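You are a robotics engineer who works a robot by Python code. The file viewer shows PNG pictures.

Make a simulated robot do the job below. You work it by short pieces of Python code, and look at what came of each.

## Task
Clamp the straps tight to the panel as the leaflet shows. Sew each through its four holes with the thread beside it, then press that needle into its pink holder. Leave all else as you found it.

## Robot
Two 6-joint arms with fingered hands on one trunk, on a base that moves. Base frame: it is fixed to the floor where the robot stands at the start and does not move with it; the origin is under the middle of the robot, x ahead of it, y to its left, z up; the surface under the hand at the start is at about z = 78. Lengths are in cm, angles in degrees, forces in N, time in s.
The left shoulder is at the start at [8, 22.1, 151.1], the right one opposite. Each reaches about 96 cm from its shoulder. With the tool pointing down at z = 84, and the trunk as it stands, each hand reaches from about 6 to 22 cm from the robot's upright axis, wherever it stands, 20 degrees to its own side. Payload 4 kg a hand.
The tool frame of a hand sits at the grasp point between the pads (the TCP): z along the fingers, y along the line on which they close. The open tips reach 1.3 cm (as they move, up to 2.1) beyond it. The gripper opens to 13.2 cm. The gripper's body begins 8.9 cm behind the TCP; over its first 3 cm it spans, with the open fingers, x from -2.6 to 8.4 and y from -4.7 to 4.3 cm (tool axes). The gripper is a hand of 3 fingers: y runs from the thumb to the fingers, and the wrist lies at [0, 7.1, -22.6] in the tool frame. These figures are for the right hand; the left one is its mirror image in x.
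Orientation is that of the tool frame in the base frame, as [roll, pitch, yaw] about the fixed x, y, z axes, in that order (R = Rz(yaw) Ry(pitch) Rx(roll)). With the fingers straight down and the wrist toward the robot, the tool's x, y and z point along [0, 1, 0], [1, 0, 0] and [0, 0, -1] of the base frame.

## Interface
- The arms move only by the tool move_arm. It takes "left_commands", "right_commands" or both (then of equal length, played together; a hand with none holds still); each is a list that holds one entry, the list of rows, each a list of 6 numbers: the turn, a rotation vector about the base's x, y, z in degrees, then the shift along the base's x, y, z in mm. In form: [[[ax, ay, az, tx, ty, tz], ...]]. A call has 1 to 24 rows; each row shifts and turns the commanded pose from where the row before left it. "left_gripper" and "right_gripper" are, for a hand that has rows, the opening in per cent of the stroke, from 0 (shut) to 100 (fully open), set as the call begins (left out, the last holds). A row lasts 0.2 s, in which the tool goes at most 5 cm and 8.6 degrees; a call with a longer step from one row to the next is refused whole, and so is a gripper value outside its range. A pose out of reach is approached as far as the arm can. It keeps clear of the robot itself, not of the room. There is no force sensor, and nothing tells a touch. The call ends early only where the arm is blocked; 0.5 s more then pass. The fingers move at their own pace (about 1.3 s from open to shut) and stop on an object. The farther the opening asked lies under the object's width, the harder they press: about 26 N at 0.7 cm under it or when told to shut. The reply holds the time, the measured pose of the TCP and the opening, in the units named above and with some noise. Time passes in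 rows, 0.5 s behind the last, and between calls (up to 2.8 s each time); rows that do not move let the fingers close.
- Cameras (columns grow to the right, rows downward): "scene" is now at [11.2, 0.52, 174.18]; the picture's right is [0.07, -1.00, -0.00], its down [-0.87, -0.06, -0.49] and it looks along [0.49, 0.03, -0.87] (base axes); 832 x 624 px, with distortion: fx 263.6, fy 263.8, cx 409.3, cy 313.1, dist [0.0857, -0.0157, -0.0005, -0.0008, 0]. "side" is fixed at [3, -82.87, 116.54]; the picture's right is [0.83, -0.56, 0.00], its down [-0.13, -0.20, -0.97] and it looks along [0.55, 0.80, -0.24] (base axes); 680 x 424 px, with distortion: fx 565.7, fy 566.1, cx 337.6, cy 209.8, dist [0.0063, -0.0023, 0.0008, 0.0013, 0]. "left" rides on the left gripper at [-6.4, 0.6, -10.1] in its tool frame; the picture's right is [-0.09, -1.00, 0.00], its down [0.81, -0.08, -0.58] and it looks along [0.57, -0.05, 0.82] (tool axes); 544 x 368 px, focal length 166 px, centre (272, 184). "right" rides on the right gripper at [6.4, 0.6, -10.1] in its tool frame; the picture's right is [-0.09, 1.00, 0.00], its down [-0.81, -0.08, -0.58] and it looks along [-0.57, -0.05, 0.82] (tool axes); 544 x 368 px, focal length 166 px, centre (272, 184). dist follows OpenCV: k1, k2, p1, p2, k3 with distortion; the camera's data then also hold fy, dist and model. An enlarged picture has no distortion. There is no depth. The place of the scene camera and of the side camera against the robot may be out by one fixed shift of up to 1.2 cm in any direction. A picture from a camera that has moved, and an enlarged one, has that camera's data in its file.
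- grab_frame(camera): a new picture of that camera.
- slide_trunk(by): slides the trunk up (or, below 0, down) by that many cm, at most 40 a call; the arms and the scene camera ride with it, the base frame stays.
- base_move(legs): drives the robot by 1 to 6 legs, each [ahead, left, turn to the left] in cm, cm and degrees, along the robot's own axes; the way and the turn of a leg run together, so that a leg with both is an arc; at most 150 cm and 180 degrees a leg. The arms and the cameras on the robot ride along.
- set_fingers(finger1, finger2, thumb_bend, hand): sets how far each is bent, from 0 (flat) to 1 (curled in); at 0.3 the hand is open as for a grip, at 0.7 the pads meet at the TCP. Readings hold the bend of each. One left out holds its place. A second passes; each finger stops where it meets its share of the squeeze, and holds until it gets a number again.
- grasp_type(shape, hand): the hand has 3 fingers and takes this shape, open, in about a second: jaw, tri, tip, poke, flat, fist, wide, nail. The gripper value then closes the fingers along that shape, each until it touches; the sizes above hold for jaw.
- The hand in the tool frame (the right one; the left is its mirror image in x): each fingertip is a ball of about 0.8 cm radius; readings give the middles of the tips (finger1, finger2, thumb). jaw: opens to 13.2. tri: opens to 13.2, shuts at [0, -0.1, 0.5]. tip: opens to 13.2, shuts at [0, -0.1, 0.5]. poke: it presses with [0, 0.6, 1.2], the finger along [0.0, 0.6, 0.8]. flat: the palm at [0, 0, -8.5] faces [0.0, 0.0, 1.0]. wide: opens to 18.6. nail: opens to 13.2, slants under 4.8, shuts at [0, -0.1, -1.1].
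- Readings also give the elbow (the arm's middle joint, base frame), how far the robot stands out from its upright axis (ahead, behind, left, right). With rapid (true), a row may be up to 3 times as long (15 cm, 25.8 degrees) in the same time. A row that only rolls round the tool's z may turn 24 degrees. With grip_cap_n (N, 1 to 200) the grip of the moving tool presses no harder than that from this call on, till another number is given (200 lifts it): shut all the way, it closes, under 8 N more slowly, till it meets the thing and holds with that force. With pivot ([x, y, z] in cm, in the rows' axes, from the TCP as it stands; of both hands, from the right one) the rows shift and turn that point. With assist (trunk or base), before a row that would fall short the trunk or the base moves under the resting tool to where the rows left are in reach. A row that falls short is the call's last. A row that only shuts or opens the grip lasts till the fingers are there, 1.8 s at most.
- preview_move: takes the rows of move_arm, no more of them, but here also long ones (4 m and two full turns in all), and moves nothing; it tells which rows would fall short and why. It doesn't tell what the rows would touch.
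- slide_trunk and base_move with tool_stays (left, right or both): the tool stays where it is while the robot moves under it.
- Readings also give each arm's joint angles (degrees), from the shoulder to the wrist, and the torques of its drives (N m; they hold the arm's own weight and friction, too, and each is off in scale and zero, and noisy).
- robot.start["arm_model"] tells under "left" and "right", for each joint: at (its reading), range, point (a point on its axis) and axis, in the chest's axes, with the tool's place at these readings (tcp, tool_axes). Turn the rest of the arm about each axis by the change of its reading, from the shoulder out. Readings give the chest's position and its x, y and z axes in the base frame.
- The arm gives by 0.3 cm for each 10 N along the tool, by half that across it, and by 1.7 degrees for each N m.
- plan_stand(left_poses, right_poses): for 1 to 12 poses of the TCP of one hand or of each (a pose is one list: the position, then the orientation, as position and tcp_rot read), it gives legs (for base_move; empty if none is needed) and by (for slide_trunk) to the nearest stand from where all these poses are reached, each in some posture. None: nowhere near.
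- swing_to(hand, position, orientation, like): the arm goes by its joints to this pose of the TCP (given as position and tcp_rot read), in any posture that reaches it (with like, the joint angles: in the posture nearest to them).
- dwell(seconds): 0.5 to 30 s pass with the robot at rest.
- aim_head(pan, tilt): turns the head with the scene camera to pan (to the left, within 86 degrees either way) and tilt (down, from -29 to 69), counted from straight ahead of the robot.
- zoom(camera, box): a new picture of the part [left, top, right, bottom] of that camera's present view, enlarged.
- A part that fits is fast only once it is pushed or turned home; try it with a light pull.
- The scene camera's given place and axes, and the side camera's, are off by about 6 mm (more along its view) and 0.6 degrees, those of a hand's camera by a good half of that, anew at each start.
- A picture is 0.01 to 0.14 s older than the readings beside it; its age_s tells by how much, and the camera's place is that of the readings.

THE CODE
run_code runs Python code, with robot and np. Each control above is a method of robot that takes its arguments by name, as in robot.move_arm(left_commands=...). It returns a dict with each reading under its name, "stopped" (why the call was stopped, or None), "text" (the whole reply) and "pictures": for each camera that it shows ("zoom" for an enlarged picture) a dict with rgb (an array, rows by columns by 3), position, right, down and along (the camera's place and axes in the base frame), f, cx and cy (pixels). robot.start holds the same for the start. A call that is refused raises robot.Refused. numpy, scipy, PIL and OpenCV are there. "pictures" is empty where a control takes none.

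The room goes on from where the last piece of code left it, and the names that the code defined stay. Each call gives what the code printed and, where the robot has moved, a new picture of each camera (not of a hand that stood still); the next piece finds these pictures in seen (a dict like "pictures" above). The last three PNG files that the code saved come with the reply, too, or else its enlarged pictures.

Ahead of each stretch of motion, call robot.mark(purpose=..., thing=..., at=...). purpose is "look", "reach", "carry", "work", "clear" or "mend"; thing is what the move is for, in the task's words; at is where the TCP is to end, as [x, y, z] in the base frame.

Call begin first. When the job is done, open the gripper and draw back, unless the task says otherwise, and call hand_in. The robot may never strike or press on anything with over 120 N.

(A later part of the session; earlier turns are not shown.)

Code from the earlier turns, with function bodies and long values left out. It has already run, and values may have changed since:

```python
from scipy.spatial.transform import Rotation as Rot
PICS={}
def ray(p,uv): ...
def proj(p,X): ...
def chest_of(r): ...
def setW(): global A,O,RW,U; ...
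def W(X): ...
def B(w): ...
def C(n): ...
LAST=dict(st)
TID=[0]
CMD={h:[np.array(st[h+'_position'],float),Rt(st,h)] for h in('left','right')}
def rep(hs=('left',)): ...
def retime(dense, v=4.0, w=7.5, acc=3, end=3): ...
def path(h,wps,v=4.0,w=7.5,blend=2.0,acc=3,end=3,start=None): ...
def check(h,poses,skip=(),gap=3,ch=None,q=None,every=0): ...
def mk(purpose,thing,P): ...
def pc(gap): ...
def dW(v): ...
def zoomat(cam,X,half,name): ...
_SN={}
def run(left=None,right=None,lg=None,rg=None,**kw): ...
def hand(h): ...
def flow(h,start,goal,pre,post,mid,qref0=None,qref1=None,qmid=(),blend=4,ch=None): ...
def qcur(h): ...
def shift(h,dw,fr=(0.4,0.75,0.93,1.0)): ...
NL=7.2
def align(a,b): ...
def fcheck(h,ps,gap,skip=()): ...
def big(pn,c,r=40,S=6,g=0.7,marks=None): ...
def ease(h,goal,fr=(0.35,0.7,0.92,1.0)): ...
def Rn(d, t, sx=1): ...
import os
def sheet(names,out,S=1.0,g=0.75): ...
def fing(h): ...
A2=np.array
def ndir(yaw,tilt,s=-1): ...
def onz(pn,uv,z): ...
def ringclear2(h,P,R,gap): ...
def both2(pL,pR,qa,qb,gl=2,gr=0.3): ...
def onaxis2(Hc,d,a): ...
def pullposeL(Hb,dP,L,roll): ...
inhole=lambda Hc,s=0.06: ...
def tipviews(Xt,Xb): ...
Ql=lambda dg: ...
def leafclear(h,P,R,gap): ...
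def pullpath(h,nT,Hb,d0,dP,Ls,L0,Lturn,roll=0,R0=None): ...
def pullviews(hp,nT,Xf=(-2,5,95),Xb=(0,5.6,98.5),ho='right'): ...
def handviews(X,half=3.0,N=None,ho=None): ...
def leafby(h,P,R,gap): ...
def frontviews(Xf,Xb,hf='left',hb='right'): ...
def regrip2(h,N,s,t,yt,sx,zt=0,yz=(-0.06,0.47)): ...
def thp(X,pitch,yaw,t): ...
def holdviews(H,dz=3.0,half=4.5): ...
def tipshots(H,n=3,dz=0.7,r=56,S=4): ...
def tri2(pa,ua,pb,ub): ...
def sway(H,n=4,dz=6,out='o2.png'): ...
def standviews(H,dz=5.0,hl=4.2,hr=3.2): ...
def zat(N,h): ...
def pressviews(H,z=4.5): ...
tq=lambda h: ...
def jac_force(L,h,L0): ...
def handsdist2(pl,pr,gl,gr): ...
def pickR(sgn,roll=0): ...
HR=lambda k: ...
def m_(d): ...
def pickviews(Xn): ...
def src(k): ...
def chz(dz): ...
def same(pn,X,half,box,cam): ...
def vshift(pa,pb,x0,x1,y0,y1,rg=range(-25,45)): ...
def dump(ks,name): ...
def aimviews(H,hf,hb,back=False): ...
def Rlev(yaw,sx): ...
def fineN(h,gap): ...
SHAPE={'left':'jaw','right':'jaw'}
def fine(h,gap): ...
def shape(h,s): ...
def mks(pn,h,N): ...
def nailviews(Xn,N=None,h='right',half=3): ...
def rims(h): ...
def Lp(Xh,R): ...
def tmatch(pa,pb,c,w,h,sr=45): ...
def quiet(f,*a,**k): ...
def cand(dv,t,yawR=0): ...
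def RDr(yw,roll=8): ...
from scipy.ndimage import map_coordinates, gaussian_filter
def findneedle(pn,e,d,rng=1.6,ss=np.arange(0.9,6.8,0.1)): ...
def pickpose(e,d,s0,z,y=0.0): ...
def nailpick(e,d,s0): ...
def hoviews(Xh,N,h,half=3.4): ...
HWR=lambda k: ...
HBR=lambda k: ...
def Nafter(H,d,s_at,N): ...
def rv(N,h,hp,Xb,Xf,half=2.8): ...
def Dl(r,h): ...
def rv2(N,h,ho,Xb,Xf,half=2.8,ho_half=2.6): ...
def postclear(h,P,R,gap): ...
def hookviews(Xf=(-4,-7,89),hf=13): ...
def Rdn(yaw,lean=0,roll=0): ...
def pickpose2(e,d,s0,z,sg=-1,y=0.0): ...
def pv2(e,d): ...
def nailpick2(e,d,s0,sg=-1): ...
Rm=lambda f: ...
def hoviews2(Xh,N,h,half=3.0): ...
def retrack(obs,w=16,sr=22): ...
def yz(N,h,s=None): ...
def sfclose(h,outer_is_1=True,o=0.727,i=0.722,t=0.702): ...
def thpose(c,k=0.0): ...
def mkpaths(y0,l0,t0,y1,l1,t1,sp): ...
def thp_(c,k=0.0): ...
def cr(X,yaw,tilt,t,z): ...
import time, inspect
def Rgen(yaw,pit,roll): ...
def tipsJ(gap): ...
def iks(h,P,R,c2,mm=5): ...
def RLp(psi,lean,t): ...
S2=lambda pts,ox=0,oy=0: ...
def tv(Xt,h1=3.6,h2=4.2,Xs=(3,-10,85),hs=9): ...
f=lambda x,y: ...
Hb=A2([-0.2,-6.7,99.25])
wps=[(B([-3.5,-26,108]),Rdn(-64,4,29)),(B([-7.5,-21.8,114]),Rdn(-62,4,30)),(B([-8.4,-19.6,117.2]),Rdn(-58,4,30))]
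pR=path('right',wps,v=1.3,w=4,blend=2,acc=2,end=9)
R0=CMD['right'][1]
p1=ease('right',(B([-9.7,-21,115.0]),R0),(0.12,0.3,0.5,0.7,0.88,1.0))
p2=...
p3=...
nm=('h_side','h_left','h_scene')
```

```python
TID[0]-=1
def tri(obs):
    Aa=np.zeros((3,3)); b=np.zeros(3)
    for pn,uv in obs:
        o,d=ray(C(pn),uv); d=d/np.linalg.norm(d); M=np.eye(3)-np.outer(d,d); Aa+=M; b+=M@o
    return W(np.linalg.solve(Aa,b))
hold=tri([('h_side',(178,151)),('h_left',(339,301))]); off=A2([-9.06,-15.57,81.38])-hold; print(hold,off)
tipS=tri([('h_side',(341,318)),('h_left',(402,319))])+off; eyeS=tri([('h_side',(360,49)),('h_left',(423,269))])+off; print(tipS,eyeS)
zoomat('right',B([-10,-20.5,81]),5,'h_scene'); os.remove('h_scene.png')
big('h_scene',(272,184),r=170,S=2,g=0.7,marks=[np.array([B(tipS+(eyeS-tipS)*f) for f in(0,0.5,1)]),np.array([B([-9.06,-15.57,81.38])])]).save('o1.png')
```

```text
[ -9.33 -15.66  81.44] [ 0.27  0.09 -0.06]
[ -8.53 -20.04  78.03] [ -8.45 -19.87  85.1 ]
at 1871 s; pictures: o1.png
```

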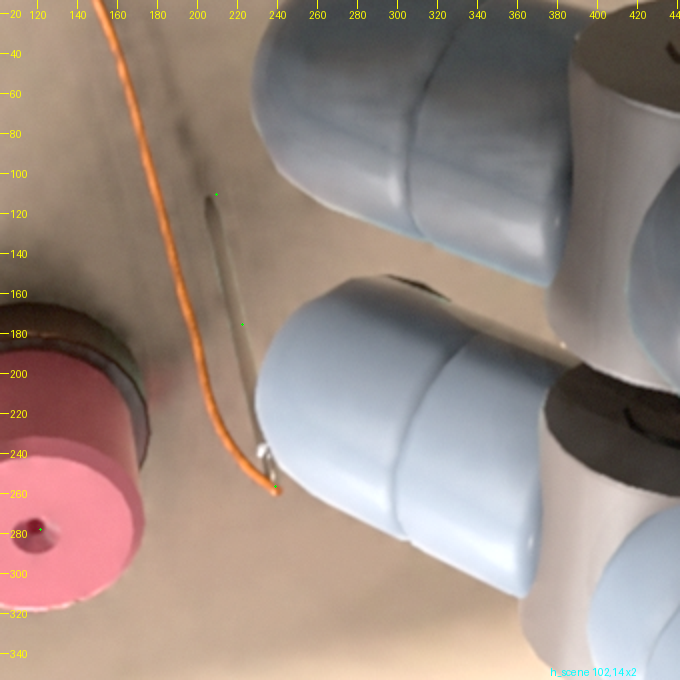

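```python
mk('mend','right needle',B([-8,-21,83])); shape('right','nail')
Rp=Rdn(-54,0,6); xw=(RW.T@Rp)[:,0]; dc=CMD['right'][0]-hand('right')[0]; Fo=A2([1.2,1.8,-1.1]); Xn=A2([-8.47,-19.92,83.9])
pos=lambda k,dz=0:B(Xn+xw*k+[0,0,dz])-Rp@Fo+dc
p1=path('right',[(pos(-1.6,4),Rp),(pos(-1.7),Rp)],v=1.6,w=4,blend=1.2,acc=3,end=3)
Pe=B(Xn+xw*4.6)*A2([1,1,0])+[0,0,82.3]
p2=path('right',[(pos(1.0),Rp),(Pe,Rp)],v=0.55,w=4,blend=1,acc=2,end=3,start=p1[-1])
check('right',p1+p2,gap=2); fcheck('right',p1[4:]+p2,2); print(len(p1),len(p2))
run(right=p1+p2,rg=pc(2.0)); rep(('right',))
zoomat('scene',B([-5,-21,80]),9,'h_left'); zoomat('side',B([-6,-22,80]),6,'h_side'); zoomat('right',B([-6,-23,78]),7,'h_scene')
nm=('h_left','h_side','h_scene'); [os.remove(n+'.png') for n in nm]; sheet(nm,'o1.png',g=0.6)
```

```text
right 28 rows; ikerr 0.0 joint margin (np.float64(35.2), 0, array([  7.,  15.,  89.,  32., -80., 127.])) max step 3 end q [ 11.   4.  84.  37. -59. 122.] 
   clear [(0.4, 'holdR', 'tip', 11), (2.8, 'table', 'tip', 26), (3.8, 'spoolR', 'tip', 11), (4.5, 'pan', 'finger', 6)]
  fine right [(1.9, 'holdR', 'fing', 7), (3.5, 'pan', 'thumb', 2), (4.3, 'table', 'fing', 22), (4.6, 'redR', 'thumb', 5), (4.6, 'spoolR', 'thumb', 7)]
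12 16
right t 1879.2 W [ -5.7  -23.45  82.01] meas-cmd [ 0.06  0.19 -0.29] [0.3 0.6 0. ] gap 1.95 q [ 10.   4.  84.  38. -59. 122.]
at 1881 s; pictures: scene, right, side, o1.png
```

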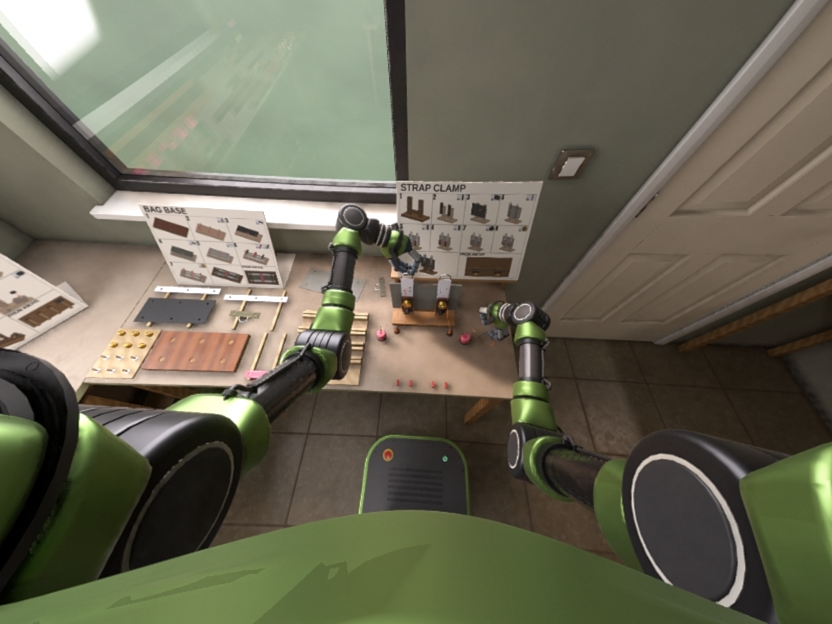

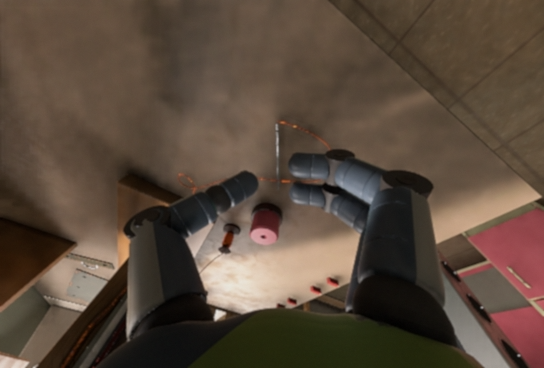

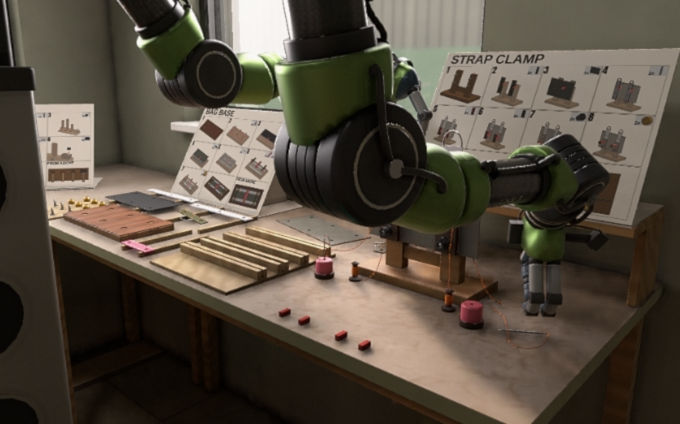

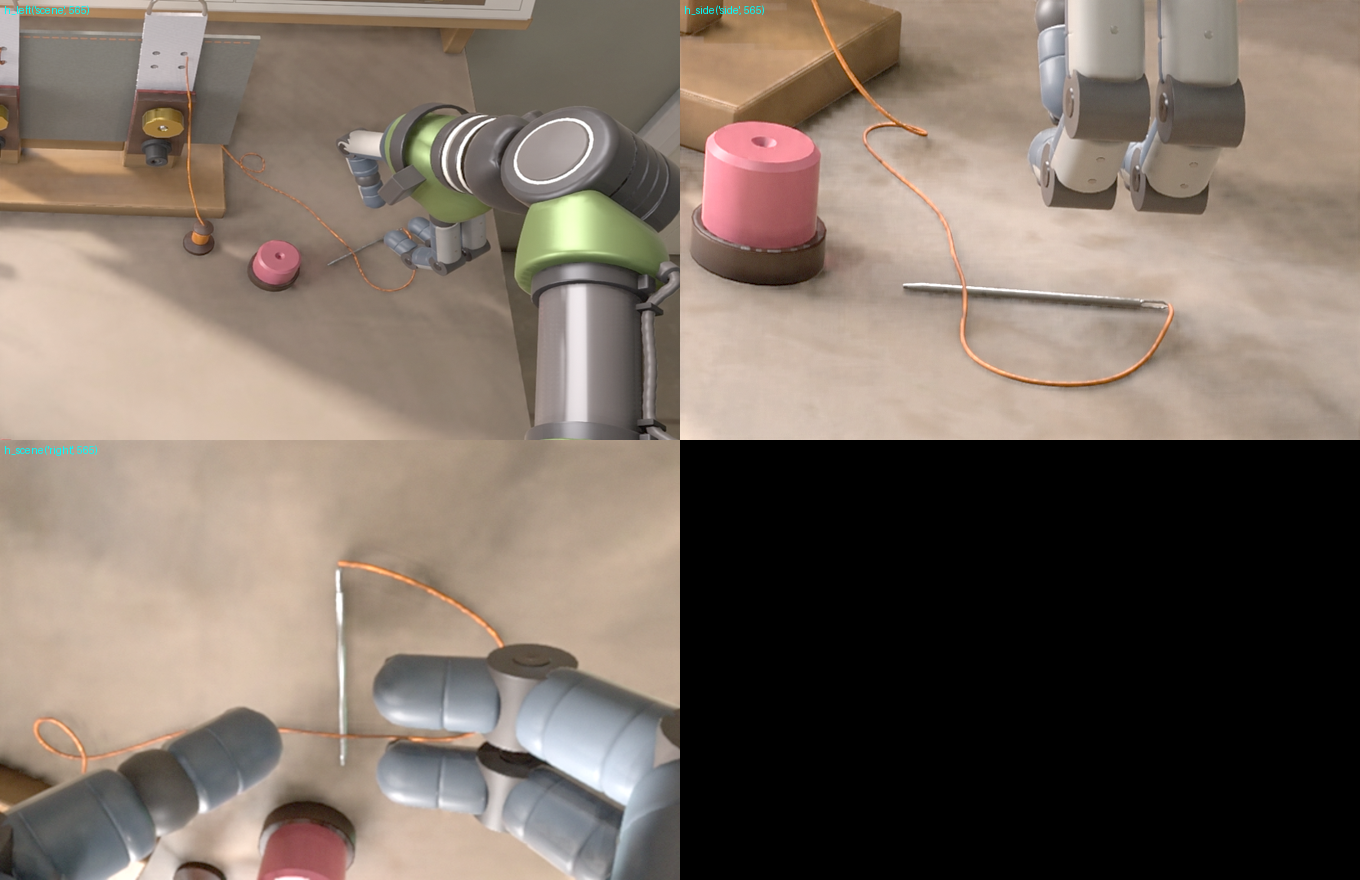

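```python
e=onz('h_scene',(270.4,102.9),78.18); tp=onz('h_scene',(274.4,271.8),78.18); print(e,tp,np.linalg.norm(e-tp)); d=(tp-e)/np.linalg.norm(tp-e); e=(e+tp)/2-3.6*d
print('side',onz('h_side',(1169-680,305*424/440),78.18),onz('h_side',(903-680,287*424/440),78.18))
def fresh(cam): _SN.pop((cam,TID[0]),None)
def endfind(pn,e,d):
    """lengthwise place from where the orange thread starts / the bright shaft ends"""
    c=C(pn); a=np.asarray(PICS[pn]['rgb']).astype(float); ss=np.arange(-1.5,8.8,0.05); n=A2([-d[1],d[0],0]); g=np.log(a.mean(2)+5)
    def smp(l): 
        uv=np.array([proj(c,B(e+s*d+l*n)) for s in ss]); return map_coordinates(g,[uv[:,1],uv[:,0]],order=1,mode='nearest')
    k=np.max([np.abs(smp(l)-(smp(0.4)+smp(-0.4))/2) for l in(-0.08,0,0.08)],axis=0); k=np.minimum(k,0.12)
    sc=[(k[(ss>=o)&(ss<=o+7.2)].sum()-k[(ss>o+7.2)&(ss<o+7.7)].sum()-0.5*k[(ss<o)&(ss>o-0.5)].sum(),o) for o in np.arange(-1,1,0.05)]
    return round(max(sc)[1],2)
fresh('right'); zoomat('right',B(e+3.6*d),5,'v_right'); os.remove('v_right.png'); e2,d2,sc,l0=findneedle('v_right',e,d,rng=1.2); o=endfind('v_right',e2,d2); print(e2,d2,sc,l0,o)
big('v_right',(272,184),r=170,S=2,g=0.7,marks=[np.array([B(e2+(s+o)*d2) for s in(0,0.78,2,3,4.4,6,7.2)])]).save('o2.png')
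assert sc>1.5 and abs(o)<0.7
e2=e2+o*d2
def nailpick3(e,d,s0,out=0.7,sg=-1):
    Pg,Rg=pickpose2(e,d,s0,77.8,sg)
    mk('reach','right needle',Pg); run(right=path('right',[(Pg+[0,0,1.15],Rg),(Pg,Rg)],v=0.8,w=4,blend=0.25,acc=2,end=3),rg=pc(1.0)); rep(('right',)); Xn=B(e+s0*d); zoomat('right',Xn,4.4,'a_right')
    run(right=shift('right',[0,0,-0.15],(0.5,1,1,1)),rg=0,grip_cap_n=6); fing('right'); zoomat('side',Xn,3,'a_side')
    P,R=CMD['right']; ks=((0.1,0.08),(0.25,0.17),(0.45,0.3),(0.6,0.6),(0.7,1.0),(0.7,1.5)) if out<1 else ((0.1,0.08),(0.3,0.17),(0.7,0.3),(1.4,0.42),(out*0.7,0.5),(out*0.92,0.7),(out,1.3),(out,2))
    mk('carry','right needle',P+dW(-d*out)+[0,0,2]); run(right=[(P+dW(-d*k)+[0,0,z],R) for k,z in ks],rg=0,grip_cap_n=6); fing('right'); Xn=hand('right')[0]+dW(d)*1.2; zoomat('side',Xn,3.2,'b_side'); zoomat('right',Xn,4.4,'b_right')
    nm=['a_right','a_side','b_right','b_side']; [os.remove(n+'.png') for n in nm]; sheet(nm,'o1.png')
nailpick3(e2,d2,1.95,out=3.2)
```

```text
[ -4.33 -25.61  78.18] [ -8.31 -19.53  78.18] 7.267156671038096
side [ -4.46 -25.79  78.18] [ -8.46 -19.83  78.18]
[ -4.47 -25.65  78.18] [-0.52  0.85  0.  ] 8.8 0.04 0.1
right t 1885.9 W [ -5.32 -23.73  77.76] meas-cmd [ 0.26  0.34 -0.04] [ 0.2  0.2 -0.1] gap 0.97 q [  6.  12.  70.  22. -58. 135.]
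right t 1887.5 [[1.17, 0.5, -1.01], [-1.18, 0.49, -0.99], [0.01, -0.63, -1.25]] D 1.12
right t 1889.8 [[1.18, 0.43, -0.96], [-1.17, 0.41, -0.95], [0.01, -0.63, -1.25]] D 1.05
at 1890 s; pictures: scene, right, side, o2.png, o1.png
```

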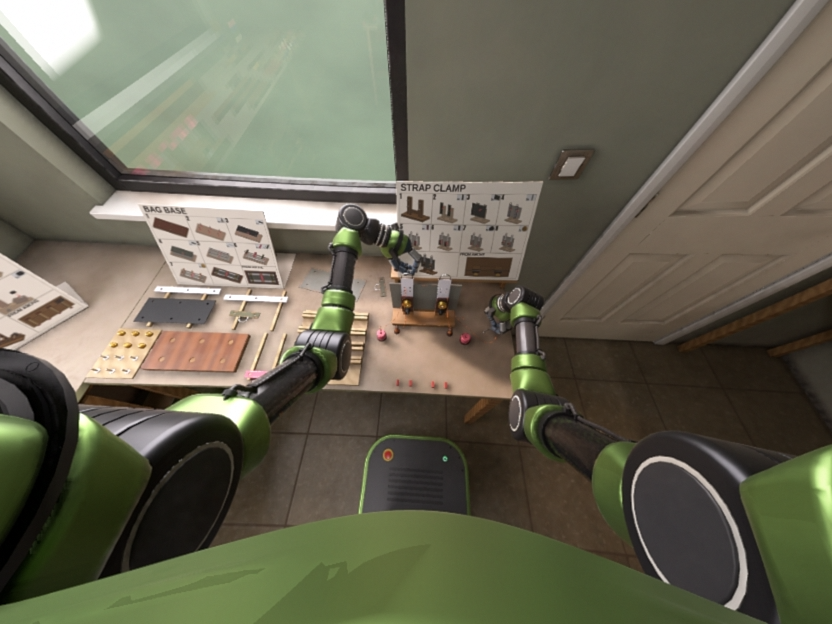

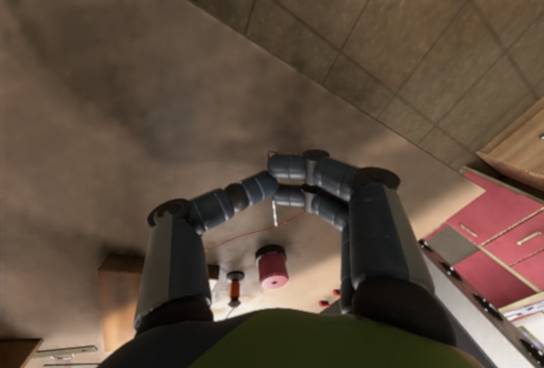

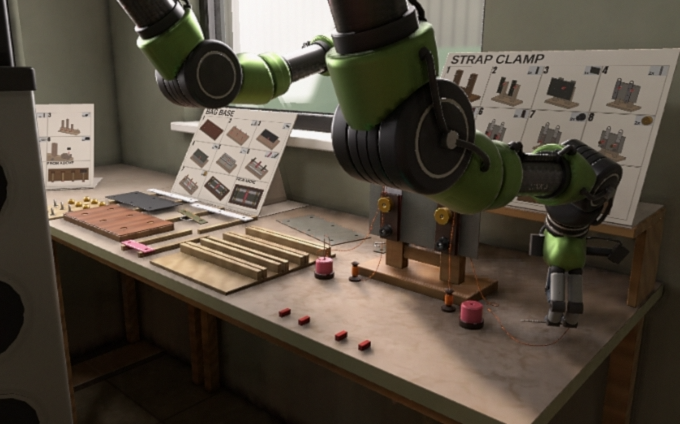

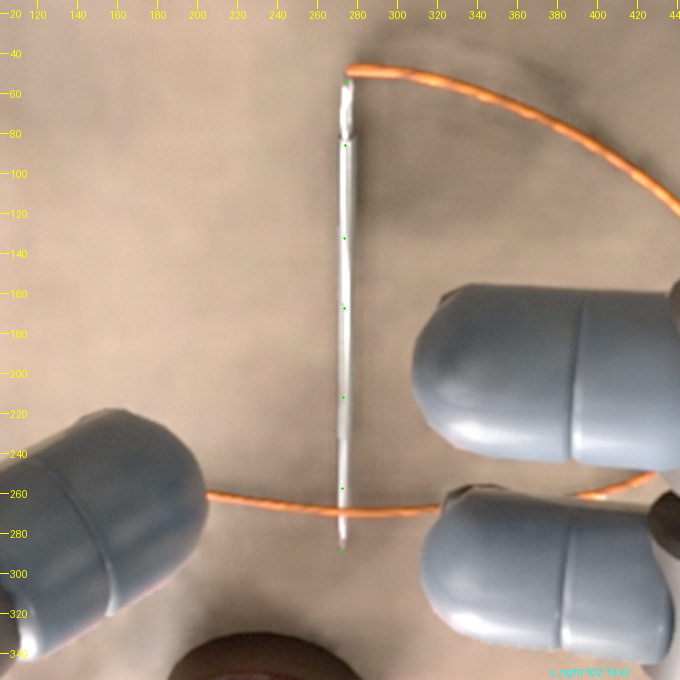

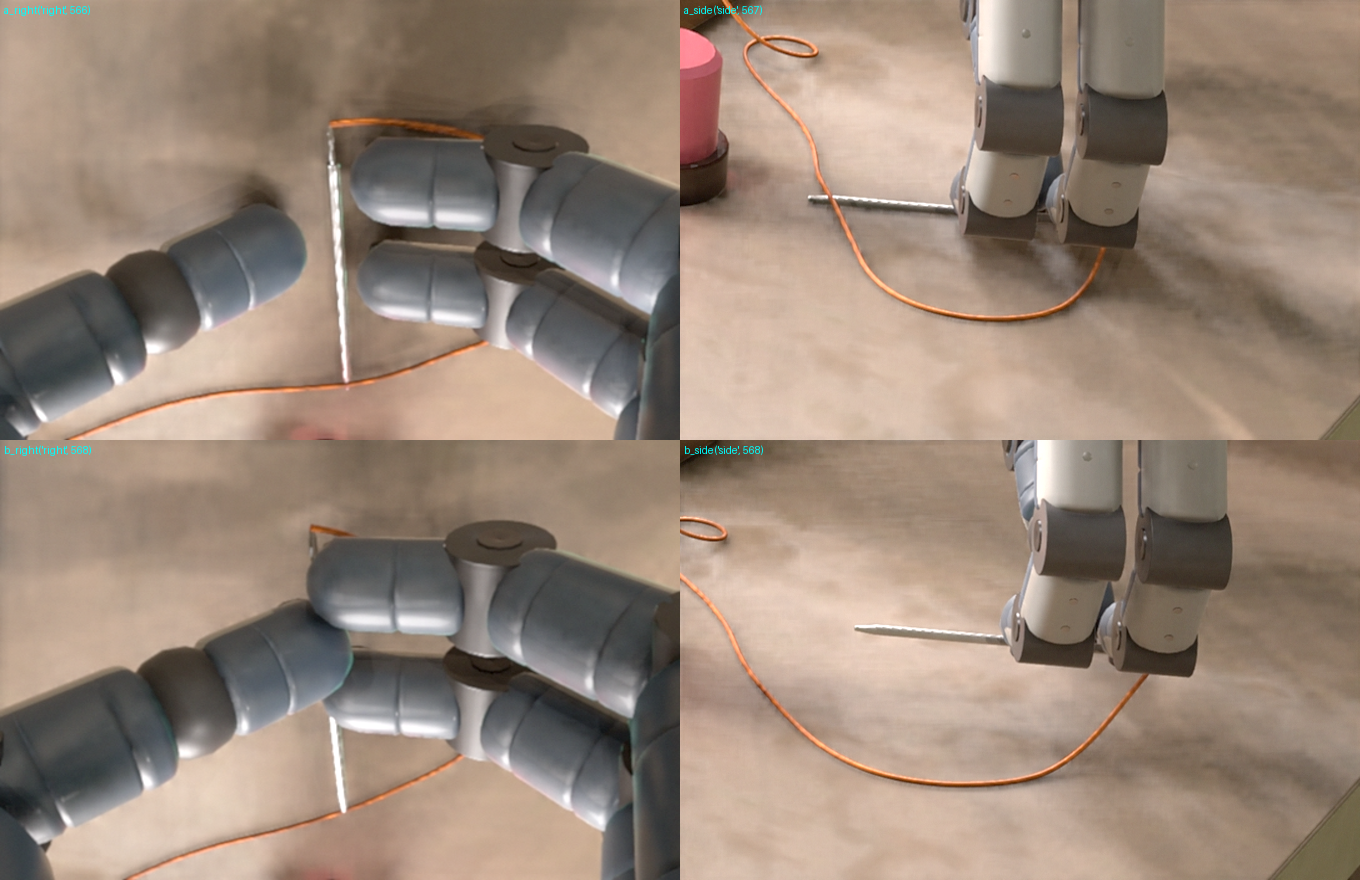

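View /workdir/runs/start0/h.txt

```text
     1	def frontviews(Xf,Xb,hf='left',hb='right'):
     2	    zoomat(hf,B(Xf),2.6,'v_'+hf); zoomat(hb,B(Xb),2.8,'v_'+hb); zoomat('side',B(Xf),2,'v_side'); zoomat('scene',B(Xf),2,'v_scene')
     3	    for n in('v_left','v_right','v_side','v_scene'): os.remove(n+'.png')
     4	    pair('v_left',(272,184),'v_right',(272,184))
     5	    im=Image.new('RGB',(1360,680)); im.paste(at('v_side',B(Xf),r=68,S=5),(0,0)); im.paste(at('v_scene',B(Xf),r=56,S=6),(680,0)); im.save('o1.png')
     6	
     7	def fb_views(Xb,Xf,hb='left',hf='right',half=2.8):
     8	    zoomat(hf,B(Xf),half,'v_'+hf); zoomat(hb,B(Xb),half,'v_'+hb); os.remove('v_right.png'); os.remove('v_left.png'); pair('v_left',(272,184),'v_right',(272,184))
     9	
    10	def tipviews(Xt,Xb):
    11	    zoomat('right',Xt,2,'v_right'); zoomat('left',B(Xb),2.8,'v_left'); os.remove('v_right.png'); os.remove('v_left.png')
    12	    im=Image.new('RGB',(1360,680)); im.paste(big('v_left',(272,184),r=113,S=3),(0,0)); im.paste(big('v_right',(265,250),r=68,S=5,g=0.5),(680,0)); im.save('o2.png')
    13	
    14	HW=lambda s,k:A2([-1.0,*HOLE[(s,k)]])
    15	
    16	HR=lambda k:A2([-0.6,*HOLE[('R',k)]])
    17	
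    18	HBW=lambda s,k:A2([-0.2,*HB[(s,k)]])
    19	
    20	def pierce(N,a): e_,d_=W(N['e']),RW.T@N['d']; return (e_+d_*(a-e_[0])/d_[0]).round(2)
    21	
    22	def real(h,N): P,R=hand(h); return P+N['off'][h],R
    23	
    24	def onaxis2(Hc,d,a): return Hc+d*(a-Hc[0])/d[0]
    25	
    26	def mks(pn,h,N):
    27	    T=tipsW(h); return [ballrim(pn,T[i]+N['off'][h],0.8 if i<2 else 0.89) for i in range(3)]+[np.array([N['e']+s*N['d'] for s in(0,0.78,1.33,2,3,4,5)])]
    28	
    29	def m_(d): return d*A2([1,-1,1])
    30	
    31	def thp(X,pitch,yaw,t):
    32	    dx=A2([np.sin(np.radians(pitch))*np.cos(np.radians(yaw)),np.sin(np.radians(pitch))*np.sin(np.radians(yaw)),np.cos(np.radians(pitch))])
    33	    R=RW@Rn(dx,t,1); return B(X)-R@[0,-0.08,0.4]+dcR,R
    34	
    35	def ringclear2(h,P,R,gap):
    36	    X,r,t=fine(h,gap); Xw=W(P+X@R.T); out=[]
    37	    for uc in(5.85,-5.85):
    38	        an=np.linspace(0,np.pi,15); pts=np.r_[np.c_[np.full(15,-0.9),uc+1.75*np.cos(an),105.15+1.75*np.sin(an)],[[-0.9,uc+du,z] for du in np.linspace(-1.9,1.9,7) for z in(101.5,102.5,103.5,104.3)]]
    39	        D=np.linalg.norm(Xw[:,None]-pts[None],axis=2)-r[:,None]-0.15; i=D.min(1).argmin(); out.append((round(float(D.min()),2),t[i]))
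    40	    return out
    41	
    42	def leafclear(h,P,R,gap):
    43	    X,r,t=fine(h,gap); Pw=W(P+X@R.T); n=(LEAF[0]+(Pw[:,2]-93.4)*np.tan(LEAF[1])-Pw[:,0])*np.cos(LEAF[1]); du=np.maximum(0,Pw[:,1]-10.3); dz=np.maximum(0,93-Pw[:,2])
    44	    d=np.where((du>0)|(dz>0),np.sqrt(n**2+du**2+dz**2),n)-r; i=d.argmin(); return round(float(d[i]),1),t[i]
    45	
    46	def needleclear(h,ps,gap,N):
    47	    X,r,t=fine(h,gap); nd=np.array([N['e']+s*N['d'] for s in np.linspace(0,NL,37)]); out=[]; dc=hand(h)[0]+N['off'][h]-CMD[h][0]
    48	    for P,R in ps:
    49	        D=np.linalg.norm((P+dc+X@R.T)[:,None]-nd[None],axis=2)-r[:,None]-0.13; i,j=np.unravel_index(D.argmin(),D.shape); out.append((round(float(D[i,j]),2),t[i]))
    50	    return out
    51	
    52	def los(X,hq,ch,cam='side'):
    53	    o=C('nR_s')['position'] if cam=='side' else seen_now(cam)['position']; v=B(X)-o; L=np.linalg.norm(v); v/=L; out=[]
    54	    for h,q,g in hq:
    55	        S=spheres(h,q,ch,g); w=S[0]-o; t=np.clip(w@v,0,L-2.5); d=np.linalg.norm(w-t[:,None]*v,axis=1)-S[1]; i=d.argmin(); out.append((h,round(d[i],1),S[2][i]))
    56	    return out
    57	
    58	
```

View /workdir/runs/start0/p4a.txt

```text
     1	#550
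     2	tipH=A2([0.2,8.5,109.0])
     3	for yw,tl in((10,2),(14,2),(18,2)):
     4	    d4h=-ndir(yw,tl,1); PLh,RLh=aimpose(nL,NL,tipH,d4h,RW@Rn(-d4h,58,1)); PRh,RRh=recv('right',tipH-(NL-1.27)*d4h,d4h,-32,0,-8,1)
     5	    print(yw,best('left',W(PLh),RLh,ch)[0],best('right',W(PRh),RRh,ch)[0],leafclear('right',PRh,RRh,1.6),ringclear2('left',PLh,RLh,1.6))
     6	d4h=-ndir(12,2,1); PLh,RLh=aimpose(nL,NL,tipH,d4h,RW@Rn(-d4h,58,1)); PRh,RRh=recv('right',tipH-(NL-1.27)*d4h,d4h,-32,0,-8,1)
     7	dn=flow('left',tuple(CMD['left']),(PLh,RLh),dW([-1.5,-2,-0.5]),dW([0,2.0,0.3]),[B([3,22,112])],qref1=[2,26,83,18,-101,-87],blend=8)
     8	pL=retime(dn,3,8); check('left',pL,gap=0,skip=('leaflet',))
     9	PRp=PRh-RRh[:,2]*2.5; pR=path('right',[(PRp,RRh)],v=1.2,w=3); pR=[tuple(CMD['right'])]*(len(pL)-len(pR)-4)+pR; check('right',pR,gap=1.6); both2(pL,pR,qcur('left'),qcur('right'),0,1.6)
    10	X,r_,t_=fine('right',1.6); print(min(float((np.linalg.norm((PRp+X@RRh.T)[:,None]-np.array([p+r@(nL['eT']+s*nL['dT']) for s in(0,1,2,3,4)])[None],axis=2)-r_[:,None]).min()) for p,r in pL[-10:]))
    11	#551
    12	tipH=A2([0.4,9,108.5]); d4h=-ndir(3,14,1); PLh,RLh=aimpose(nL,NL,tipH,d4h,RW@Rn(-d4h,58,1)); PRh,RRh=recv('right',tipH-(NL-1.27)*d4h,d4h,-32,0,-8,1)
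    13	dn=flow('left',tuple(CMD['left']),(PLh,RLh),dW([-1.5,-2,-0.5]),dW([0,2.0,0.3]),[B([3,22,112])],qref1=[2,26,83,18,-101,-87],blend=8)
    14	pL=retime(dn,3,8); check('left',pL,gap=0,skip=('leaflet',))
    15	PRp=PRh-RRh[:,2]*2.5; pR=path('right',[(PRp,RRh)],v=1.2,w=3); pR=[tuple(CMD['right'])]*(len(pL)-len(pR)-4)+pR; check('right',pR,gap=1.6); both2(pL,pR,qcur('left'),qcur('right'),0,1.6)
    16	mk('carry','left needle',PLh); run(left=pL,right=pR); fing('left'); rep(('left','right'))
    17	e,d=npts('left',nL); quad(e+2*d,3.6,3.6,14,B([3,8,98]),hsc=8)
    18	#552
    19	im=Image.new('RGB',(1360,680)); im.paste(big('v_left',(385,180),r=113,S=3),(0,0)); im.paste(big('v_right',(230,195),r=113,S=3),(680,0)); im.save('o2.png')
    20	P,R=hand('left')
    21	N=nfit3(obs,['left','right'],e+R@[-1,-3,0],R@A2([-0.77,0.64,0]),allp(offp('left',[0,-0.04,0],0.07),offp('right',[-0.05,0.12,0.07],0.07)))
    22	print(N['T']['left']['eT'],N['T']['left']['eT']+NL*N['T']['left']['dT'])
    23	#553
    24	nL=dict(N['T']['left']); P0,R0=CMD['left']; Xp=P0+R0@[0.64,0,0.28]
    25	for phi in(0,-20,20,-35,35,-50,50):
    26	    R=R0@Rot.from_euler('z',phi,degrees=True).as_matrix(); P=Xp-R@[0.64,0,0.28]; d_=RW.T@R@nL['dT']; e_=W(P+R@nL['eT'])
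    27	    if d_[0]>-0.6: continue
    28	    print('phi',phi,'d',d_.round(2),'eye',e_.round(1),b1('left',W(P),R,ch,qcur('left')),ringclear2('left',P,R,0)[0])
    29	    for t in(-60,-45,-30,-15,0):
    30	        Pr,Rr=recv('right',e_+1.4*d_,d_,t,0,-6,1); print('    t',t,'zz %.2f'%(Rr[:,2]@R[:,2]),handsdist((P,R),(Pr,Rr),-0.7,1.5),b1('right',W(Pr),Rr,ch,qcur('right')),leafclear('right',Pr,Rr,1.5)[0])
    31	#554
    32	R1=R0@Rot.from_euler('z',45,degrees=True).as_matrix(); P1=Xp-R1@[0.64,0,0.28]; d_=RW.T@R1@nL['dT']; e_=W(P1+R1@nL['eT'])
    33	pL=[(Xp-r@[0.64,0,0.28],r) for _,r in path('left',[(P1,R1)],w=5,acc=3,end=3)]
    34	Pr,Rr=recv('right',e_+1.35*d_,d_,-33,0,-6,1); Pp_=Pr-Rr[:,2]*2.3
    35	pR=path('right',[(Pp_,Rr)],v=1.0,w=4); check('right',pR,gap=1.5); both2(pL,pR,qcur('left'),qcur('right'),-0.7,1.5)
    36	X,r_,t_=fine('right',1.5); print([round(float((np.linalg.norm((pR[min(i,len(pR)-1)][0]+X@pR[min(i,len(pR)-1)][1].T)[:,None]-np.array([p+r@(nL['eT']+s*nL['dT']) for s in(0,1,2,3,4)])[None],axis=2)-r_[:,None]).min()),1) for i,(p,r) in enumerate(pL)])
    37	mk('mend','left needle',Pr); run(left=pL,right=pR); fing('left')
    38	e,d=npts('left',nL)
    39	def handviews(X,half=3.0,N=None,ho=None):
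    40	    zoomat('left',X,half,'v_left'); zoomat('right',X,half,'v_right')
    41	    ma=mb=None
    42	    if N is not None: ma=nmarks('v_left',N)+(tipmarks('v_left',ho,N) if ho=='right' else []); mb=nmarks('v_right',N)+(tipmarks('v_right',ho,N) if ho=='left' else [])
    43	    pair('v_left',(272,184),'v_right',(272,184),ma=ma,mb=mb)
    44	#555
    45	fc,fb,th=rims('right')
    46	N=nfit3(obs,['left','right'],e,d,allp(offp('left',[0,-0.04,0],0.1),offp('right',[-0.05,0.12,0.07],0.1))); print(N['T']['left']['eT'],N['T']['left']['eT']+NL*N['T']['left']['dT'])
    47	Pg,Rg=regrip('right',N,1.33,-33,-6,1); pR=path('right',[(Pg,Rg)],v=0.8,acc=2,end=3); print(needleclear('right',pR,1.5,N),handsdist(real('left',N),(Pg-(CMD['right'][0]-real('right',N)[0]),Rg),-0.7,1.5))
    48	#556
    49	run(right=pR); fing('left'); rep(('right',))
    50	#557
    51	def mks(pn,h,N):
    52	    T=tipsW(h); return [ballrim(pn,T[i]+N['off'][h],0.8 if i<2 else 0.89) for i in range(3)]+[np.array([N['e']+s*N['d'] for s in(0,0.78,1.33,2,3,4,5)])]
    53	im=Image.new('RGB',(1360,680)); im.paste(at('v_side',N['e']+1.5*N['d'],r=68,S=5,marks=mks('v_side','right',N)),(0,0)); im.paste(at('v_scene',N['e']+1.5*N['d'],r=68,S=5,marks=mks('v_scene','right',N)),(680,0)); im.save('o2.png')
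    54	#558
    55	fc,fb,th=rims('right')
    56	N=nfit3(obs,['left','right'],N['e'],N['d'],sig_hand=0.2)
    57	#559
    58	run(right=[tuple(CMD['right'])],rg=0,grip_cap_n=5); fing('right'); fing('left'); nR=dict(N['T']['right'])
    59	#560
    60	P,R=CMD['left']; PLf,RLf=recv('left',Hc4+2.9*d4,d4,60,0,4,1)
    61	mk('clear','left needle',PLf)
    62	run(left=[(P,R)]*3+ease('left',(P-R[:,2]*2.8,R),(0.3,0.7,1.0)),lg=pc(2.4)); fing('right')
    63	e,d=npts('right',nR); quad(e+4.5*d,3.6,3.6,4,hsc=6)
    64	#561
    65	import time, inspect, linecache
    66	print(time.strftime('%H:%M',time.gmtime()))
    67	for f in [nfit3, gp, heldprior, offp, inhole, allp, npts, pierce, real, onaxis2, steer, aimpose, grippose, regrip, recv, through, pullpath, ndir]:
    68	    try: print(inspect.getsource(f))
    69	    except Exception as e: print(f, e)
    70	#562
    71	for f in [hand, upd, rep, fing, run, pc, path, flow, retime, ease, shift, mk, RS, Rn, RDy, check, fcheck, fclear, standoff, nearest, rims, quad, zoomat, pair, handviews, fb_views, tipviews, pullviews]:
    72	    try: print(inspect.getsource(f))
    73	    except Exception as e: print(f, e)
    74	#563
    75	ks=sorted([int(k[4:]) for k in linecache.cache if k.startswith('code') and k[4:].isdigit()])
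    76	print(ks[-5:], len(ks))
    77	for k in ks[-14:-2]:
    78	    print('#####',k); print(''.join(linecache.cache['code%d'%k][2]))
    79	#564
    80	for f in [hand, upd, rep, fing, run, pc, path, flow, both, both2, los, best, b1, qs_for, ringclear2, leafclear, needleclear, handsdist, big, nmarks, tipmarks, ridge, holeobs, HW, HBW, trunk]:
    81	    try: print(inspect.getsource(f))
    82	    except Exception as e: print(f, e)
    83	#565
    84	e,d=npts('right',nR)
    85	N=nfit3(obs,['left','right'],e,d,gp('right',1.22,0.04,0.06))
    86	quad(e+4.5*d,3.6,3.6,4,hsc=6)
    87	print([k for k in ks if 'through(' in ''.join(linecache.cache['code%d'%k][2])])
    88	#566
    89	for k in list(range(508,526))+list(range(534,542)):
    90	    print('#####',k); print(''.join(linecache.cache['code%d'%k][2]))
    91	#567
    92	for k in list(range(426,440))+list(range(512,519)):
    93	    s=''.join(linecache.cache['code%d'%k][2]); print('#####',k); print(s[:1100])
    94	#568
    95	nR=dict(N['T']['right']); ch=chest_of(LAST); print(Hc4,d4,HB[('L','lo')],AIM)
    96	ytR=np.degrees(np.arctan2(nR['dT'][1],-nR['dT'][0])); print('yt',ytR, nR)
    97	for yaw,tilt in((2,3),(4,5),(4,7),(6,5),(0,5),(-3,5)):
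    98	    d=-ndir(yaw,tilt,1); out=[]
    99	    for t in(-22,-30,-38):
   100	        R=align((RW@Rn(-d,t,1))@nR['dT'],dW(d))@RW@Rn(-d,t,1)
   101	        # standoff with the real needle attitude
   102	        for L in np.arange(3.2,1.9,-0.02):
   103	            P=B(Hc4-L*d)-R@(nR['eT']+1.2*nR['dT'])
   104	            if nearest('right',P,R,-0.1,1)[0]<0: break
   105	        out.append((t,round(L,2),nearest('right',P,R,-0.1,1)[1],ringclear2('right',P,R,0)[1][0],ringclear2('right',P,R,0)[0][0]))
   106	    print(yaw,tilt,out,'L',[(yt,standoff('left',Hc4,d,60,1,-1,1,yt=yt)[0]) for yt in(2,4,6)])
   107	#569
   108	dE=-ndir(2.5,3,1); d4=-ndir(5.5,5.5,1)
   109	dcR=CMD['right'][0]-real('right',N)[0]; dRR=CMD['right'][1]@hand('right')[1].T; print(RW.T@dcR)
   110	P1,R1=aimpose(nR,NL,onaxis2(Hc4,dE,0.5),dE,RW@Rn(-dE,-30,1)); print(W(P1),leafclear('right',P1,R1,0),b1('right',W(P1),R1,ch,qcur('right')))
   111	P0,R0=CMD['right']; 
   112	mid=aimpose(nR,NL,[1.0,7.0,101.5],-ndir(5,8,1),RW@Rn(ndir(5,8,1),-30,1))
   113	pR=path('right',[(mid[0]+dcR,dRR@mid[1]),(P1+dcR,dRR@R1)],v=1.6,w=4,blend=3,acc=3,end=4)
   114	check('right',pR,gap=0); print([leafclear('right',p,r,0)[0] for p,r in pR]); print([ringclear2('right',p,r,0) for p,r in pR][::2]); print([W(p+r@(nR['eT']+NL*nR['dT'])).round(1).tolist() for p,r in pR])
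   115	PLf,RLf=recv('left',Hc4+2.3*d4,d4,60,0,5,1); PLp=PLf+dW(d4)*1.2-RLf[:,2]*2.0
   116	dL=flow('left',tuple(CMD['left']),(PLp,RLf),dW([-1.5,1.0,0]),dW([-0.5,1.5,0.8]),[B([-4.5,13.5,106])],qref1=[0,14,90,19,-94,-87],blend=4)
   117	pL=retime(dL,2.6,7); check('left',pL,gap=2.4); fcheck('left',pL,2.4); print(len(pL),len(pR)); both2(pL,[tuple(CMD['right'])]*2+pR,qcur('left'),qcur('right'),2.4,0)
   118	#570
   119	print(set(fine('right',0)[2]))
   120	X,r_,t_=fine('right',0); print([(x.round(1).tolist(),rr) for x,rr,tt in zip(X,r_,t_) if tt=='cam'])
   121	def leafby(h,P,R,gap):
   122	    X,r,t=fine(h,gap); Pw=W(P+X@R.T); n=(LEAF[0]+(Pw[:,2]-93.4)*np.tan(LEAF[1])-Pw[:,0])*np.cos(LEAF[1]); out={}
   123	    for tt,v in zip(t,n-r): out[tt]=min(out.get(tt,99),round(float(v),1))
   124	    return out
   125	print(leafby('right',P1,R1,0))
   126	rows=[]
   127	for L in LOG:
   128	    if 'cmd' in L and W(L['cmd']['right'][0])[0]>4 and W(L['cmd']['right'][0])[2]<101: rows.append((L['t'],W(L['cmd']['right'][0]).round(1).tolist(),leafby('right',*L['cmd']['right'],0)))
   129	for r in rows[:12]: print(r)
   130	#571
   131	dE=-ndir(2,5,1)
   132	P1,R1=aimpose(nR,NL,onaxis2(Hc4,dE,0.4),dE,RW@Rn(-dE,-24,1)); print(W(P1),leafby('right',P1,R1,0))
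   133	mid=aimpose(nR,NL,[0.9,7.0,101.5],-ndir(5,10,1),RW@Rn(ndir(5,10,1),-27,1))
   134	pR=path('right',[(mid[0]+dcR,dRR@mid[1]),(P1+dcR,dRR@R1)],v=1.5,w=4,blend=3,acc=3,end=4)
   135	check('right',pR,gap=0); print([leafclear('right',p-dcR,r,0)[0] for p,r in pR]); print(min(min(ringclear2('right',p,r,0)) for p,r in pR))
   136	pR=[tuple(CMD['right'])]*2+pR
   137	both2(pL,pR,qcur('left'),qcur('right'),2.4,0)
   138	mk('work','left needle',P1)
   139	run(left=pL,right=pR); rep(('left','right')); fing('right')
```

```python
from scipy.optimize import least_squares
def nfitT(h,obs,s0,sg=-1,PR=None):
    """needle in the tool frame; obs: (pic,kind,uv) kind tip/eye/on; outer cameras get a free shift"""
    P,R=PR or hand(h); outer=sorted({o[0] for o in obs if PICS[o[0]]['cam']!=h})
    def nd(x):
        dT=A2([sg,x[3],x[4]]); dT/=np.linalg.norm(dT); return A2([0,x[1],x[2]])-x[0]*dT,dT
    def res(x):
        eT,dT=nd(x); r=[(x[0]-s0)/0.3,(x[1]+0.15)/0.08,(x[2]+0.37)/0.05,x[3]/0.1,x[4]/0.06]+list(x[5:]/0.25)
        for pn,k,uv in obs:
            c=C(pn); o=x[5+3*outer.index(pn):8+3*outer.index(pn)] if pn in outer else 0
            a,b=proj(c,P+o+R@eT),proj(c,P+o+R@(eT+NL*dT)); uv=A2(uv); t=(b-a)/np.linalg.norm(b-a); n=A2([-t[1],t[0]])
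            r.append((uv-a)@n/1.0)
            if k!='on': r.append((uv-(b if k=='tip' else a))@t/2.0)
        return r
    s=least_squares(res,np.r_[s0,-0.15,-0.37,0,0,np.zeros(3*len(outer))]); eT,dT=nd(s.x); print('fit s0 %.2f'%s.x[0],'eT',eT.round(2),'tipT',(eT+NL*dT).round(2),'off',s.x[5:].round(2),'res',np.round(s.fun,1)); return {'eT':eT,'dT':dT}
nR=nfitT('right',[('b_right','tip',(275.2,310.3)),('b_right','on',(266.4,234.2)),('b_right','eye',(250.4,72.8)),('b_side','tip',(176,181.2)),('b_side','on',(323,190.8))],1.95)
def npose(nT,tipW,dWv,Rnom):
    Rr=align(Rnom@nT['dT'],dW(dWv))@Rnom; return B(tipW)-Rr@(nT['eT']+NL*nT['dT']),Rr
Hc=A2(HR('li')); d2=-ndir(5,5,1); ch=chest_of(LAST); dcR=dW([-0.15,-0.12,0.22])
P1,R1=npose(nR,onaxis2(Hc,d2,0.7),d2,RW@Rn(-d2,-28,1)); print(W(P1),leafby('right',P1,R1,-0.6))
Pm,Rm=npose(nR,[0.9,-12.5,99.0],-ndir(-8,8,1),RW@Rn(ndir(-8,8,1),-24,1))
pR=path('right',[(B([-2,-25.5,89]),Rdn(-50,0,10)),(B([2.5,-21.5,98.5]),Rdn(-28,-4,18)),(Pm+dcR,Rm),(P1+dcR,R1)],v=2.4,w=5,blend=3,acc=3,end=6); check('right',pR,gap=0)
tips=[W(p-dcR+r@(nR['eT']+NL*nR['dT'])) for p,r in pR]; lf=[leafclear('right',p-dcR,r,-0.6)[0] for p,r in pR]; print([t.round(1).tolist() for t in tips[-12:]],lf)
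assert min(lf)>0.4 and all(t[0]>0.45 for t in tips if t[1]>-11)
XT=A2([0,-0.15,-0.55]); d2f=-ndir(7,5,1)
def Lrecv(X,t=24,yaw=1,tilt=7): R=RW@Rn(ndir(yaw,tilt,1),t,1); return B(X)-R@XT,R
PLf,RLf=Lrecv(onaxis2(Hc,d2f,-4.0)); PLf=PLf-RLf[:,2]*0.3
SHAPE['left']='nail'
dL=flow('left',tuple(CMD['left']),(PLf,RLf),dW([0.3,1.0,2.5]),dW([-1.5,0.8,1.5]),[B([2.5,9,111]),B([-8,6,110])],qref1=[-15,14,90,0,-94,-87],qmid=[A2([0,15,95,30,-85,10])],blend=4)
pL=retime(dL,3.0,8); qe=check('left',pL,gap=1.4); fcheck('left',pL,1.4); rc=[min(ringclear2('left',p,r,1.4))[0] for p,r in pL]; print(len(pL),len(pR),rc)
n_=max(len(pL),len(pR)); both2(pL,[tuple(CMD['right'])]*(n_-len(pR))+pR,qcur('left'),qcur('right'),1.4,0)
SHAPE['left']='jaw'
```

```text
fit s0 1.91 eT [ 1.91 -0.2  -0.42] tipT [-5.29 -0.24 -0.34] off [ 0.12 -0.13  0.03] res [-0.1 -0.7 -0.6 -0.1  0.2  0.5 -0.5  0.1 -0.2  1.1  0.6 -0.2 -0.4 -0.7 -0.1  0.7]
[ 5.99 -4.37 97.57] {'fing': 1.4, 'hub': 1.0, 'thumb': 3.3, 'palm': 5.1, 'box': 10.5, 'cam': 1.5, 'wrist': 5.5}
right 21 rows; ikerr 0.0 joint margin (np.float64(21.6), 20, array([ -0.,  36.,  54.,  68., -93.,  84.])) max step 5 end q [ -0.  36.  54.  68. -93.  84.] 
   clear [(0.7, 'leaflet', 'cam', 20), (1.0, 'table', 'tip', 0), (2.9, 'postR', 'tip', 19), (3.2, 'shelf', 'tip', 20)]
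[[-2.0, -18.3, 97.7], [-1.4, -17.3, 98.4], [-0.8, -16.0, 98.6], [-0.2, -14.8, 98.8], [0.3, -13.4, 98.9], [0.7, -11.7, 98.8], [0.8, -9.7, 98.5], [0.7, -8.1, 98.2], [0.7, -6.8, 97.9], [0.7, -5.8, 97.7], [0.7, -5.2, 97.6], [0.7, -4.8, 97.6]] [3.5, 4.3, 4.1, 3.4, 4.0, 4.9, 5.3, 5.4, 5.5, 5.4, 5.0, 4.5, 3.8, 3.1, 2.4, 1.9, 1.6, 1.4, 1.2, 1.0, 1.0]
left 31 rows; ikerr 0.0 joint margin (np.float64(2.3), 28, array([ -28.,   22.,   90.,  -18., -113.,  -65.])) max step 7 end q [ -29.   25.   83.  -18. -109.  -65.] 
   clear [(0.8, 'sR', 'tip', 30), (1.1, 'pan', 'tip', 30), (1.4, 'gR', 'tip', 30), (1.7, 'sL', 'tip', 0)]
  fine left [(0.8, 'sR', 'hub', 30), (1.1, 'pan', 'hub', 30), (1.4, 'gR', 'hub', 30), (1.6, 'sL', 'hub', 0), (2.8, 'redR', 'thumb', 30)]
31 21 [1.8, 2.18, 2.29, 2.67, 3.19, 3.78, 3.86, 3.61, 3.44, 3.51, 3.93, 4.6, 5.39, 5.88, 6.15, 6.17, 6.01, 5.73, 5.33, 4.99, 4.87, 5.01, 5.37, 4.34, 3.44, 3.01, 2.89, 2.71, 2.41, 1.65, 1.16]
arms (np.float64(5.9), 'tip', 'tip') [26.2, 27.3, 27.7, 28.2, 28.5, 28.8, 28.7, 28.2, 27.7, 27.1, 26.9, 27.1, 27.3, 26.7, 26.1, 25.5, 24.3, 23.1, 21.7, 19.7, 17.8, 16.0, 14.5, 12.8, 11.0, 9.4, 8.4, 8.0, 7.1, 6.4, 5.9] 
 hands [25.9, 27.0, 27.2, 27.5, 27.8, 28.0, 27.9, 27.4, 26.8, 26.3, 26.1, 26.3, 27.0, 26.4, 26.1, 25.9, 25.2, 23.7, 22.4, 20.5, 18.5, 16.5, 14.9, 12.6, 10.4, 8.8, 7.9, 6.0, 4.6, 3.8, 3.5]
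at 1890 s; pictures: none, as the robot has not moved
```

```python
def lean(R,deg): return RW@Rot.from_euler('y',deg,degrees=True).as_matrix()@RW.T@R
n=len(dL); dL2=[(p,lean(r,-9*np.sin(np.pi*np.clip((i/(n-1)-0.45)/0.55,0,1))**1)) for i,(p,r) in enumerate(dL)]
pL=retime(dL2,3.0,8); SHAPE['left']='nail'; check('left',pL,gap=1.4); fcheck('left',pL,1.4); SHAPE['left']='jaw'
mk('carry','right needle',P1); shape('left','nail')
run(left=pL,right=pR,lg=pc(1.4)); rep(('left','right')); fing('right')
def aimv(H,tipX):
    zoomat('right',B([0.1,H[1],H[2]]),1.6,'v_right'); zoomat('left',B([-1.6,H[1],H[2]]),2.6,'v_left'); zoomat('side',B([-1.6,H[1],H[2]]),2.5,'v_side'); zoomat('side',B([2,-11,89]),12,'v_scene')
    for n in('v_left','v_right','v_side','v_scene'): os.remove(n+'.png')
    sheet(['v_right','v_left','v_side','v_scene'],'o1.png',g=0.6)
    c=proj(C('v_right'),B([-0.2,H[1],H[2]])); big('v_right',c,r=68,S=6,g=0.5,marks=[np.array([B([-0.2,H[1],H[2]]),tipX])]).save('o2.png'); print('hole px',c.round(1),'tip px',proj(C('v_right'),tipX).round(1))
P,R=hand('right'); tipX=P+R@(nR['eT']+NL*nR['dT']); print('tip',W(tipX)); aimv(Hc,tipX)
```

```text
left 32 rows; ikerr 0.0 joint margin (np.float64(4.6), 29, array([ -29.,   20.,   93.,  -19., -110.,  -64.])) max step 7 end q [ -29.   25.   83.  -18. -109.  -65.] 
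   clear [(0.8, 'sR', 'tip', 31), (1.1, 'pan', 'tip', 31), (1.4, 'gR', 'tip', 31), (1.7, 'sL', 'tip', 0)]
  fine left [(0.8, 'sR', 'hub', 31), (1.1, 'pan', 'hub', 31), (1.4, 'gR', 'hub', 31), (1.6, 'sL', 'hub', 0), (2.8, 'redR', 'thumb', 31)]
left t 1899.1 W [-3.9  -5.81 97.09] meas-cmd [ 0.08 -0.2   0.12] [ 0.3  0.1 -0.1] gap 1.35 q [ -29.   25.   84.  -19. -110.  -65.]
right t 1899.1 W [ 6.07 -4.44 97.51] meas-cmd [ 0.23  0.05 -0.28] [-0.1  0.4  0.2] gap 0.0 q [ -0.  36.  55.  68. -94.  85.]
right t 1899.1 [[1.18, 0.43, -0.96], [-1.17, 0.41, -0.95], [0.01, -0.63, -1.25]] D 1.05
tip [ 0.71 -5.   97.57]
hole px [271.2 197.1] tip px [273.2 164. ]
at 1899 s; pictures: scene, right, left, side, o1.png, o2.png
```

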